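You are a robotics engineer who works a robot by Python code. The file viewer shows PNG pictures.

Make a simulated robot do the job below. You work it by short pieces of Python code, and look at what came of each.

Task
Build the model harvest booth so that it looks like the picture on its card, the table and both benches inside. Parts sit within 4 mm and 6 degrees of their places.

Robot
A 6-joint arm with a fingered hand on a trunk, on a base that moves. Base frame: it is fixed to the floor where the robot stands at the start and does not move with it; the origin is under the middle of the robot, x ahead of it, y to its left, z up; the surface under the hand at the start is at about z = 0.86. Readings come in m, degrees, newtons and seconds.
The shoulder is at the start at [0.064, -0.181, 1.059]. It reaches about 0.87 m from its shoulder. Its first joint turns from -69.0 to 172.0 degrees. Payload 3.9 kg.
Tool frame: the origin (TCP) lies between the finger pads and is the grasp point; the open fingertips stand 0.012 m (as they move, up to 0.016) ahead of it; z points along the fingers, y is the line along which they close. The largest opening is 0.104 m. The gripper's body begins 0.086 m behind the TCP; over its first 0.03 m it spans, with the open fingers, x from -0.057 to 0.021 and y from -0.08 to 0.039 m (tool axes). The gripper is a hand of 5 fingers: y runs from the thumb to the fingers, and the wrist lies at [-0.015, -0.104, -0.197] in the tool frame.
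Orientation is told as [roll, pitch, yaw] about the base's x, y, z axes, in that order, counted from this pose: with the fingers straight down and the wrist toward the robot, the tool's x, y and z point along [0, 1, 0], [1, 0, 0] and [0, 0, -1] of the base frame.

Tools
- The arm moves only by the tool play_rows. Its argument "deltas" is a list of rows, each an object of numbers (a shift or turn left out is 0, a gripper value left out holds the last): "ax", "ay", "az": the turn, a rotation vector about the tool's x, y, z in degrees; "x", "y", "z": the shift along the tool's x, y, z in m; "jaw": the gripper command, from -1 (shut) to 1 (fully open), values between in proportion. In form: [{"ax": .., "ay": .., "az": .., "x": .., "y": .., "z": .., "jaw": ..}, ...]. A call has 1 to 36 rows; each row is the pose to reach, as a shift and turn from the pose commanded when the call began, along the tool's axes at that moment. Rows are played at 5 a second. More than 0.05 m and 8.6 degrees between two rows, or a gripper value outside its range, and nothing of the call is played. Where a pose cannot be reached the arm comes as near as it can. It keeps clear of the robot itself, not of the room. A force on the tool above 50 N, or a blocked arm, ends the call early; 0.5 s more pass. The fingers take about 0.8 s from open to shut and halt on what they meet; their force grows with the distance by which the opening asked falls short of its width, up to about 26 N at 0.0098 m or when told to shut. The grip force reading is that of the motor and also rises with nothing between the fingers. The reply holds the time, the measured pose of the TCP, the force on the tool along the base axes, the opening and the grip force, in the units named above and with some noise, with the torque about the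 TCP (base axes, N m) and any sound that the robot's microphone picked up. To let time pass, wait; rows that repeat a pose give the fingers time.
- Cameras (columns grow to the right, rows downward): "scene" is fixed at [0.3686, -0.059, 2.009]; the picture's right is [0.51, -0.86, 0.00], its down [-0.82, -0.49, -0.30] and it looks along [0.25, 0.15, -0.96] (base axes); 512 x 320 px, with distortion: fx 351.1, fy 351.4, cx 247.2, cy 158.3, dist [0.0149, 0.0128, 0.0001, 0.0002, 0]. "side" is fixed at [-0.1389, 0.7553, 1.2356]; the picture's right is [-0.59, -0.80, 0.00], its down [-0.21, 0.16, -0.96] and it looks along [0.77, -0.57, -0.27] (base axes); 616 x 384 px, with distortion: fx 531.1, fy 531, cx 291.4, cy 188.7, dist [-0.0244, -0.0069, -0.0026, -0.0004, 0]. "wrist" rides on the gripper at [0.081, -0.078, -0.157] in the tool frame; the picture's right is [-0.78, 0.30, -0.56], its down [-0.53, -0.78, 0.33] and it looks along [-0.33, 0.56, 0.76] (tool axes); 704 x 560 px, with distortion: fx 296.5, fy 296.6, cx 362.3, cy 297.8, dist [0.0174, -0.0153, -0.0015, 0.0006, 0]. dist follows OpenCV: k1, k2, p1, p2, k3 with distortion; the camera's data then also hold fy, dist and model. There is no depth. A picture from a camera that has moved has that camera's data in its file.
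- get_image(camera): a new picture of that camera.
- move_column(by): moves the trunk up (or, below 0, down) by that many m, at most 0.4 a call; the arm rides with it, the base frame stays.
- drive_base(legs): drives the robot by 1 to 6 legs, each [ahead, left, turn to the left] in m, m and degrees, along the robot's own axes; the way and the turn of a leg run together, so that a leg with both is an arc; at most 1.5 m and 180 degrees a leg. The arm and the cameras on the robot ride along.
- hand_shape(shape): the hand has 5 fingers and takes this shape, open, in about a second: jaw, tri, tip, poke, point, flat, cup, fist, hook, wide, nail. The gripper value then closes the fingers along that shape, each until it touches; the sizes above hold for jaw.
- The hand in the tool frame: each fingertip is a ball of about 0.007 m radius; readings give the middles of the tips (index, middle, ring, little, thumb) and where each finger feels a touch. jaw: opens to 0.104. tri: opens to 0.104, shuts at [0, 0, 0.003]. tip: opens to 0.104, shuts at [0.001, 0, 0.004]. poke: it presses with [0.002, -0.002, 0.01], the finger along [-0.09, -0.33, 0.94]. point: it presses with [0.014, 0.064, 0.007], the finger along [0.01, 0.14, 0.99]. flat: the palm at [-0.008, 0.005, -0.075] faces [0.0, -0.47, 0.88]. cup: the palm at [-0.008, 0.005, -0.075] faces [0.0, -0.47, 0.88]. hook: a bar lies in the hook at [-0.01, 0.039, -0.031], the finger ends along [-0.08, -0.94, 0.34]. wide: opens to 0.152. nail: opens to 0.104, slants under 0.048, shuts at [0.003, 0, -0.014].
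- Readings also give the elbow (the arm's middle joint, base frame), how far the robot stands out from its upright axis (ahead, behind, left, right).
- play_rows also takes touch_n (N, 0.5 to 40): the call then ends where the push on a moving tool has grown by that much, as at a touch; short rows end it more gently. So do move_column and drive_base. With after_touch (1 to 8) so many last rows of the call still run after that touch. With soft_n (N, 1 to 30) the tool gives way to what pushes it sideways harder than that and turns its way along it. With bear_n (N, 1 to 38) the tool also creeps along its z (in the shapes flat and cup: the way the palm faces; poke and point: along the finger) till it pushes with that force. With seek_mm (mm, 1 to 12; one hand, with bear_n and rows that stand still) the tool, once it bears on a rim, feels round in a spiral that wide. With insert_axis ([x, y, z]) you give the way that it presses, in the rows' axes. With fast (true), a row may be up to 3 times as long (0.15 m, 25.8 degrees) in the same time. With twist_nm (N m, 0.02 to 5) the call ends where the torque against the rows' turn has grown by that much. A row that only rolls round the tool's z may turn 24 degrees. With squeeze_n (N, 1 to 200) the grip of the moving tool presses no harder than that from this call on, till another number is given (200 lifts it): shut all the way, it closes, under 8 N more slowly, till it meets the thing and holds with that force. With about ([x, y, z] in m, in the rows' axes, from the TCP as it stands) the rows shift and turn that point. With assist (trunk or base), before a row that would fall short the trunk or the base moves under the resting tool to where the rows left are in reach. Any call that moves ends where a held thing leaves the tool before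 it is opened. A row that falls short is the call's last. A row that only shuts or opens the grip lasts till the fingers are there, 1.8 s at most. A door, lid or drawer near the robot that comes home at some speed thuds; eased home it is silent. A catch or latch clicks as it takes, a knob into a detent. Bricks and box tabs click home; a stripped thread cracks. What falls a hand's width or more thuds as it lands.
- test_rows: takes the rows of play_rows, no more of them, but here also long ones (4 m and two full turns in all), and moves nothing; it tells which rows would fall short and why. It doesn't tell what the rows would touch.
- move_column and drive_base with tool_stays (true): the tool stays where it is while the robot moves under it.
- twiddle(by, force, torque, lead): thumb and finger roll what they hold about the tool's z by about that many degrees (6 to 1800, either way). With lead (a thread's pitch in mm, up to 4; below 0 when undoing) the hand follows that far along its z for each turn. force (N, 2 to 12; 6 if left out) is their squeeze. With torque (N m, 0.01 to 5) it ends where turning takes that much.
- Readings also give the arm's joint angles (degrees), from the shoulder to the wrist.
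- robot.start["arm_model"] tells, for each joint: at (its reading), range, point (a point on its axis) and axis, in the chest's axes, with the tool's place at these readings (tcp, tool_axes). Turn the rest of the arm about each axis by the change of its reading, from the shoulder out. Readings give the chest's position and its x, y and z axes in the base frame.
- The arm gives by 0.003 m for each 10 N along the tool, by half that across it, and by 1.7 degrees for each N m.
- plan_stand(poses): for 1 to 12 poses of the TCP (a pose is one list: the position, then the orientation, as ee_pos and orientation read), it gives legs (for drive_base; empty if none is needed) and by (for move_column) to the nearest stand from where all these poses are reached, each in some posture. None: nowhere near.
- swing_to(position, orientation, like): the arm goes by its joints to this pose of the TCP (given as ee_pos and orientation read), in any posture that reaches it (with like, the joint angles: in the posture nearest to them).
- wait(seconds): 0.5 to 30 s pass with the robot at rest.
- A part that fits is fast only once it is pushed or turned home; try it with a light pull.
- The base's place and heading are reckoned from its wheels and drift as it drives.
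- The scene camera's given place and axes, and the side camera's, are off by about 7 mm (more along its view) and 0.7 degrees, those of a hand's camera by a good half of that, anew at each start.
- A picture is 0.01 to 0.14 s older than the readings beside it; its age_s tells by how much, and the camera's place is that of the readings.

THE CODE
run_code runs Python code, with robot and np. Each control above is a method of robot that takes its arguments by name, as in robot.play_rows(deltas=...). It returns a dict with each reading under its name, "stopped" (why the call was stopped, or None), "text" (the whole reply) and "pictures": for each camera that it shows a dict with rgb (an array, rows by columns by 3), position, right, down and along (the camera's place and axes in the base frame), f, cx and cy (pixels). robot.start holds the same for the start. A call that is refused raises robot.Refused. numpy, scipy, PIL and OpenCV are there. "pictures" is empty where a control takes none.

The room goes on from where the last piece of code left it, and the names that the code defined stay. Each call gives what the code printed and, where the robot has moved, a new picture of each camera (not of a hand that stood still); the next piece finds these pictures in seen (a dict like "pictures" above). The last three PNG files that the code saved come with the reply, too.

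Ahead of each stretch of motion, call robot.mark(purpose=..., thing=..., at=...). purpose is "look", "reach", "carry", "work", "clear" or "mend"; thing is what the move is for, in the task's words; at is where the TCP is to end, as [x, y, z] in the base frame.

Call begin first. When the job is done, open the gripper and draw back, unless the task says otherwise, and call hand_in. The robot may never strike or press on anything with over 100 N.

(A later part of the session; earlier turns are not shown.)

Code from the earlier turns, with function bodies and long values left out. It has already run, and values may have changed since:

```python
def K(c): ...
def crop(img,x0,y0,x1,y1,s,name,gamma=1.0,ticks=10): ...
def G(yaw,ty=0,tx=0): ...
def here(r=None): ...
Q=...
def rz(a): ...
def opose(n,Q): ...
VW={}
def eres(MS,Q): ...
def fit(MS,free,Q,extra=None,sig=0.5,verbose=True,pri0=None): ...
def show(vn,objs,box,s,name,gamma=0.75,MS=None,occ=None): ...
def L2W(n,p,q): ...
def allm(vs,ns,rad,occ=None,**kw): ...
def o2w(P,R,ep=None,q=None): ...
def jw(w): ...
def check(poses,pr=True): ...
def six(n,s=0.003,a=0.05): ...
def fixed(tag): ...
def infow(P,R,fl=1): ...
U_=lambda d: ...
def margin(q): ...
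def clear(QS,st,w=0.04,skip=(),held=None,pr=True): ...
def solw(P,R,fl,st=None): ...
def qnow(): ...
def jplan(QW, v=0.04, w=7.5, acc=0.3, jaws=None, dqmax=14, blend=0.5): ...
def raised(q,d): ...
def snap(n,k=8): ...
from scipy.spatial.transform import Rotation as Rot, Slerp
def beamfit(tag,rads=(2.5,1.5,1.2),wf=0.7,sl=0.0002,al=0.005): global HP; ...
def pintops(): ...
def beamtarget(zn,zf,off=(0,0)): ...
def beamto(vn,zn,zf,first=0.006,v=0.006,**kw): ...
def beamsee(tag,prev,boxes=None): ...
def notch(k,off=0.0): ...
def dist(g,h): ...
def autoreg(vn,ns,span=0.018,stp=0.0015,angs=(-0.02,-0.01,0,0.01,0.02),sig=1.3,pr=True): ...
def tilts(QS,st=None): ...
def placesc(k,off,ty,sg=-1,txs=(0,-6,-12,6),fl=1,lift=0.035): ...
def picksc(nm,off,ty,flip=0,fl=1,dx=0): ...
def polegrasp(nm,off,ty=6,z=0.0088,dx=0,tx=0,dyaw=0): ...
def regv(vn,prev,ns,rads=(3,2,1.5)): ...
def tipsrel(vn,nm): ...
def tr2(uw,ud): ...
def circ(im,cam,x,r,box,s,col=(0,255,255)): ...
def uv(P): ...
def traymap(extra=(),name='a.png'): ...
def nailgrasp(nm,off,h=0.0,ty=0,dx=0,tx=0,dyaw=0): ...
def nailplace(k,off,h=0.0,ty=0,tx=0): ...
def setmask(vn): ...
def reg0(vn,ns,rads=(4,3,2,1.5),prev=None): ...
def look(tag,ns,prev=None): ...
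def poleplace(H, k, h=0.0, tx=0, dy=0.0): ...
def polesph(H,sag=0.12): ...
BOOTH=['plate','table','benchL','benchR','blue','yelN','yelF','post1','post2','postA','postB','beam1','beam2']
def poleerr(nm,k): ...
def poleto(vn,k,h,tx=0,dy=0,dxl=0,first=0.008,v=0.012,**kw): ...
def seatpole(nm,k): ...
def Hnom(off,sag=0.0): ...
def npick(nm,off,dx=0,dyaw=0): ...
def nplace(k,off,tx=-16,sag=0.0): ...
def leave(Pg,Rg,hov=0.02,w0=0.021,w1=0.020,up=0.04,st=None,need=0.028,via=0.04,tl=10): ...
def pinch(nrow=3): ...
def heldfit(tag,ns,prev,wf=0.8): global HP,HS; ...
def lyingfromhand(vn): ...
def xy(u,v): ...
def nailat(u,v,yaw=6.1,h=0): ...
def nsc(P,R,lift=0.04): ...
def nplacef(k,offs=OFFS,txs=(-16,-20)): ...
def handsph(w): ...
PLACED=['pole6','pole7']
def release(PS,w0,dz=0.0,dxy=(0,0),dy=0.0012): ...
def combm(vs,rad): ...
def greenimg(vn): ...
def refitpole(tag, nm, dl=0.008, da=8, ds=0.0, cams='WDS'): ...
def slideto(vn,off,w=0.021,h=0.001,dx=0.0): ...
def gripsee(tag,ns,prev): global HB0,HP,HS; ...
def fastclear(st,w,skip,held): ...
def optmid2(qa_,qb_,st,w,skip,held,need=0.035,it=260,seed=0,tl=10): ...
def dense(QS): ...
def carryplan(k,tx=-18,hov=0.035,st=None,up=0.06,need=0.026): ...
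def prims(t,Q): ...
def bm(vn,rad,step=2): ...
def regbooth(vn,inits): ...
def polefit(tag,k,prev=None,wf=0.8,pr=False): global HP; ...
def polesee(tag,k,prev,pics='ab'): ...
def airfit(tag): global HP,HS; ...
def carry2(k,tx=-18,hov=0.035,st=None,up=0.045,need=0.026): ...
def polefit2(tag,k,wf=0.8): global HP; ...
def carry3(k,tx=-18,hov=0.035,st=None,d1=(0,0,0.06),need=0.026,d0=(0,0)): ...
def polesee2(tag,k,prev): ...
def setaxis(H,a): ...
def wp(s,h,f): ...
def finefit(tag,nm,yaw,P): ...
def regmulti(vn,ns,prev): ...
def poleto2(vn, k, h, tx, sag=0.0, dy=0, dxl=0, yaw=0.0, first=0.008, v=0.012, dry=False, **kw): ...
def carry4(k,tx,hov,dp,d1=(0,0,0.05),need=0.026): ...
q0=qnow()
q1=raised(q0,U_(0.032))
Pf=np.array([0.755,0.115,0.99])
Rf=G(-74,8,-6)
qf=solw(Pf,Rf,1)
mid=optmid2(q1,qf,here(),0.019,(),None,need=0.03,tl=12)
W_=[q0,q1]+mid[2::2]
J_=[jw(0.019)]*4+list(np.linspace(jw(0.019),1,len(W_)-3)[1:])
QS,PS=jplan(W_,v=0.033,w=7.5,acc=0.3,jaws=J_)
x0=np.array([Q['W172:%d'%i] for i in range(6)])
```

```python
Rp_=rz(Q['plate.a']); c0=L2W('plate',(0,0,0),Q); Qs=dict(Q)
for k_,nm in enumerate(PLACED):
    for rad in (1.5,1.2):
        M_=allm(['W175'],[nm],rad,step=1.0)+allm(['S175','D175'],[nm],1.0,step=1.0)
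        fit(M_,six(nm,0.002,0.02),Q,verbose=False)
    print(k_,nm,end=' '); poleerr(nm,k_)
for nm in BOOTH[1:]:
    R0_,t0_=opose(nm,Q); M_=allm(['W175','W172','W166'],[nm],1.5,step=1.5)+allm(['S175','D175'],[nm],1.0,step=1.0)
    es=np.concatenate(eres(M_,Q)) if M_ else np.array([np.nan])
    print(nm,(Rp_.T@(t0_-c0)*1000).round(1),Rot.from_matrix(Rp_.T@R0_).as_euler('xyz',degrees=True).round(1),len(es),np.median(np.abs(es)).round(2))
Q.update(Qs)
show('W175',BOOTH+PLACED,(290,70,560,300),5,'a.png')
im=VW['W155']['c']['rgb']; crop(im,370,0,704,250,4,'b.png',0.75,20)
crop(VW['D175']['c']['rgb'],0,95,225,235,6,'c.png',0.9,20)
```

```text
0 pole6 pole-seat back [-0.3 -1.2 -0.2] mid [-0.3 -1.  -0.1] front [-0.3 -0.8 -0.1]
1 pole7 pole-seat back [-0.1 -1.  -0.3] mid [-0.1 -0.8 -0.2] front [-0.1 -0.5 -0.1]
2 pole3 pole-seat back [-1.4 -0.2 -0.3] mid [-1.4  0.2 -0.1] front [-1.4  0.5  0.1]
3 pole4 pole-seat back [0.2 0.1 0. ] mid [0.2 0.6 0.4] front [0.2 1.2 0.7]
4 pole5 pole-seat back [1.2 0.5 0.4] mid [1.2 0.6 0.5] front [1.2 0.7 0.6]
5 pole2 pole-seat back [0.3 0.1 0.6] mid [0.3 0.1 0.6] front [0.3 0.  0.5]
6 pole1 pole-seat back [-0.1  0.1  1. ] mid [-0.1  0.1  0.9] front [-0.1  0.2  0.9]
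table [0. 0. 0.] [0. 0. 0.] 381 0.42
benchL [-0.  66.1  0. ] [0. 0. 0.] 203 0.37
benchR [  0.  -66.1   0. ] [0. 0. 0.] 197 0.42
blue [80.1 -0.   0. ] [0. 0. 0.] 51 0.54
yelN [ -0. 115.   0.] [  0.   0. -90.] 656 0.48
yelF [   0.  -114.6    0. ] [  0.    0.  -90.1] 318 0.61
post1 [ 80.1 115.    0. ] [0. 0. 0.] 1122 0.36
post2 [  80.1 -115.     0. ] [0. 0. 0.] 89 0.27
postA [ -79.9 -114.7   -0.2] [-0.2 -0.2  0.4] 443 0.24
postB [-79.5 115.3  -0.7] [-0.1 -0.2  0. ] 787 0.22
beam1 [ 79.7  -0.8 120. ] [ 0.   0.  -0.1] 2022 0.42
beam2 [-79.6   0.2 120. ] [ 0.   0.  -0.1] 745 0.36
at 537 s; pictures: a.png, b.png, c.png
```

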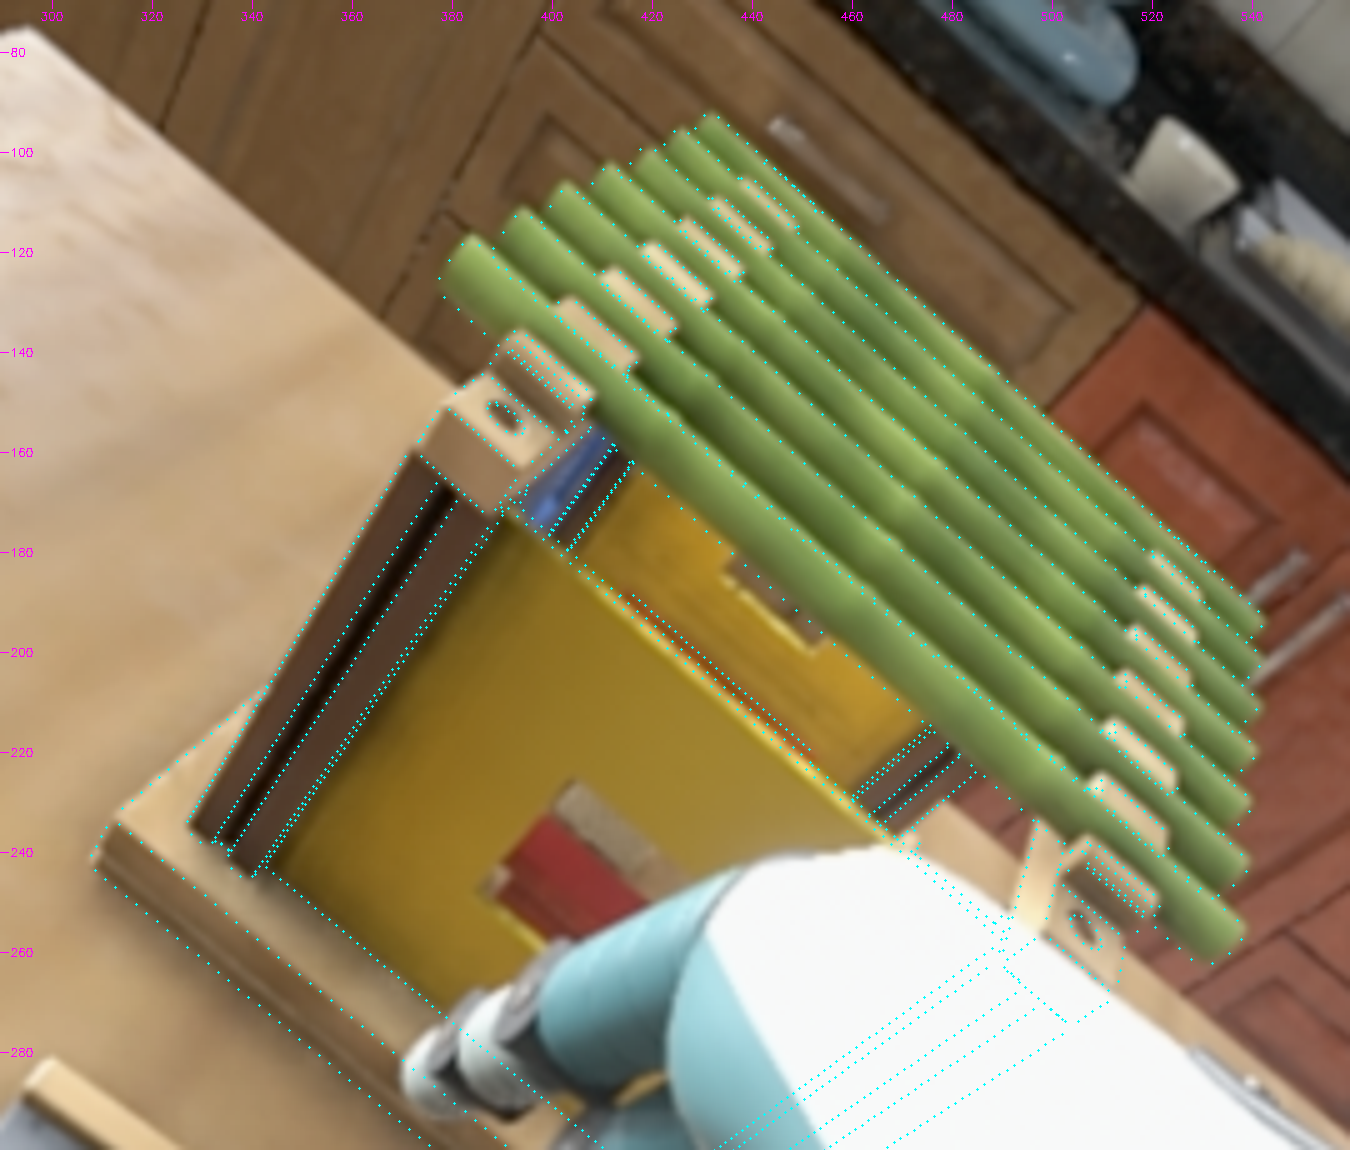

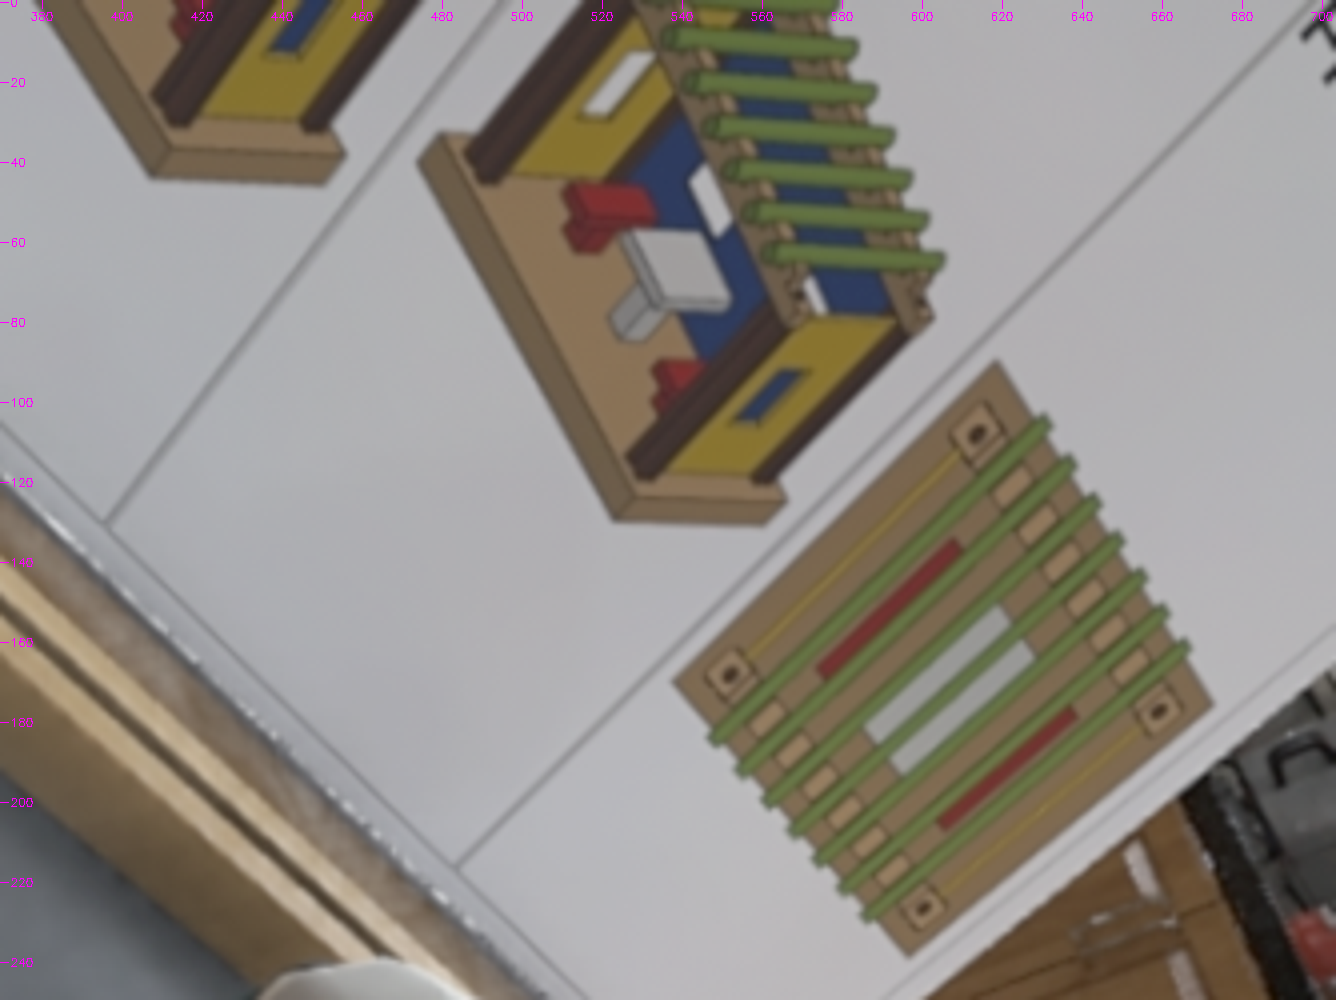

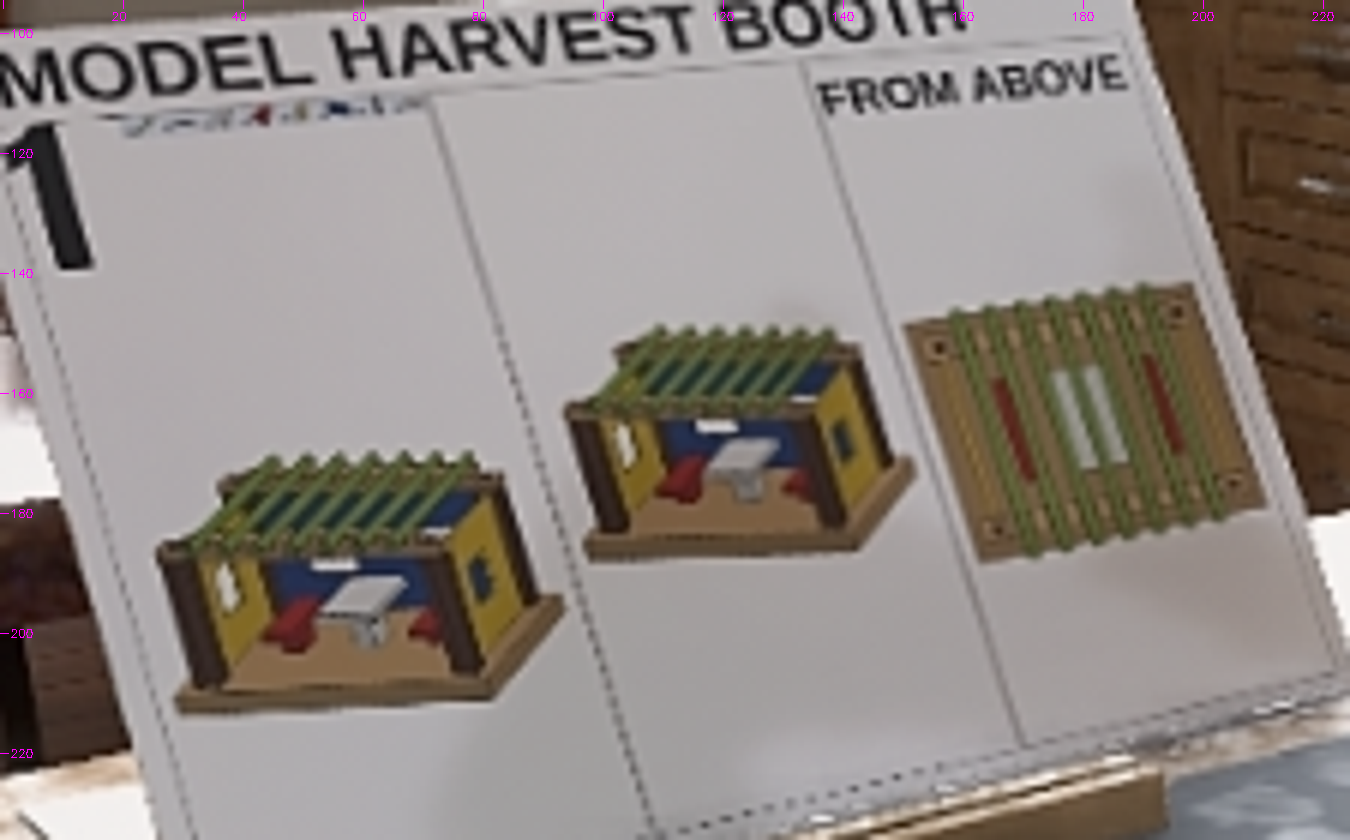

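Request:
hand_in()

```text
Handed in.
```

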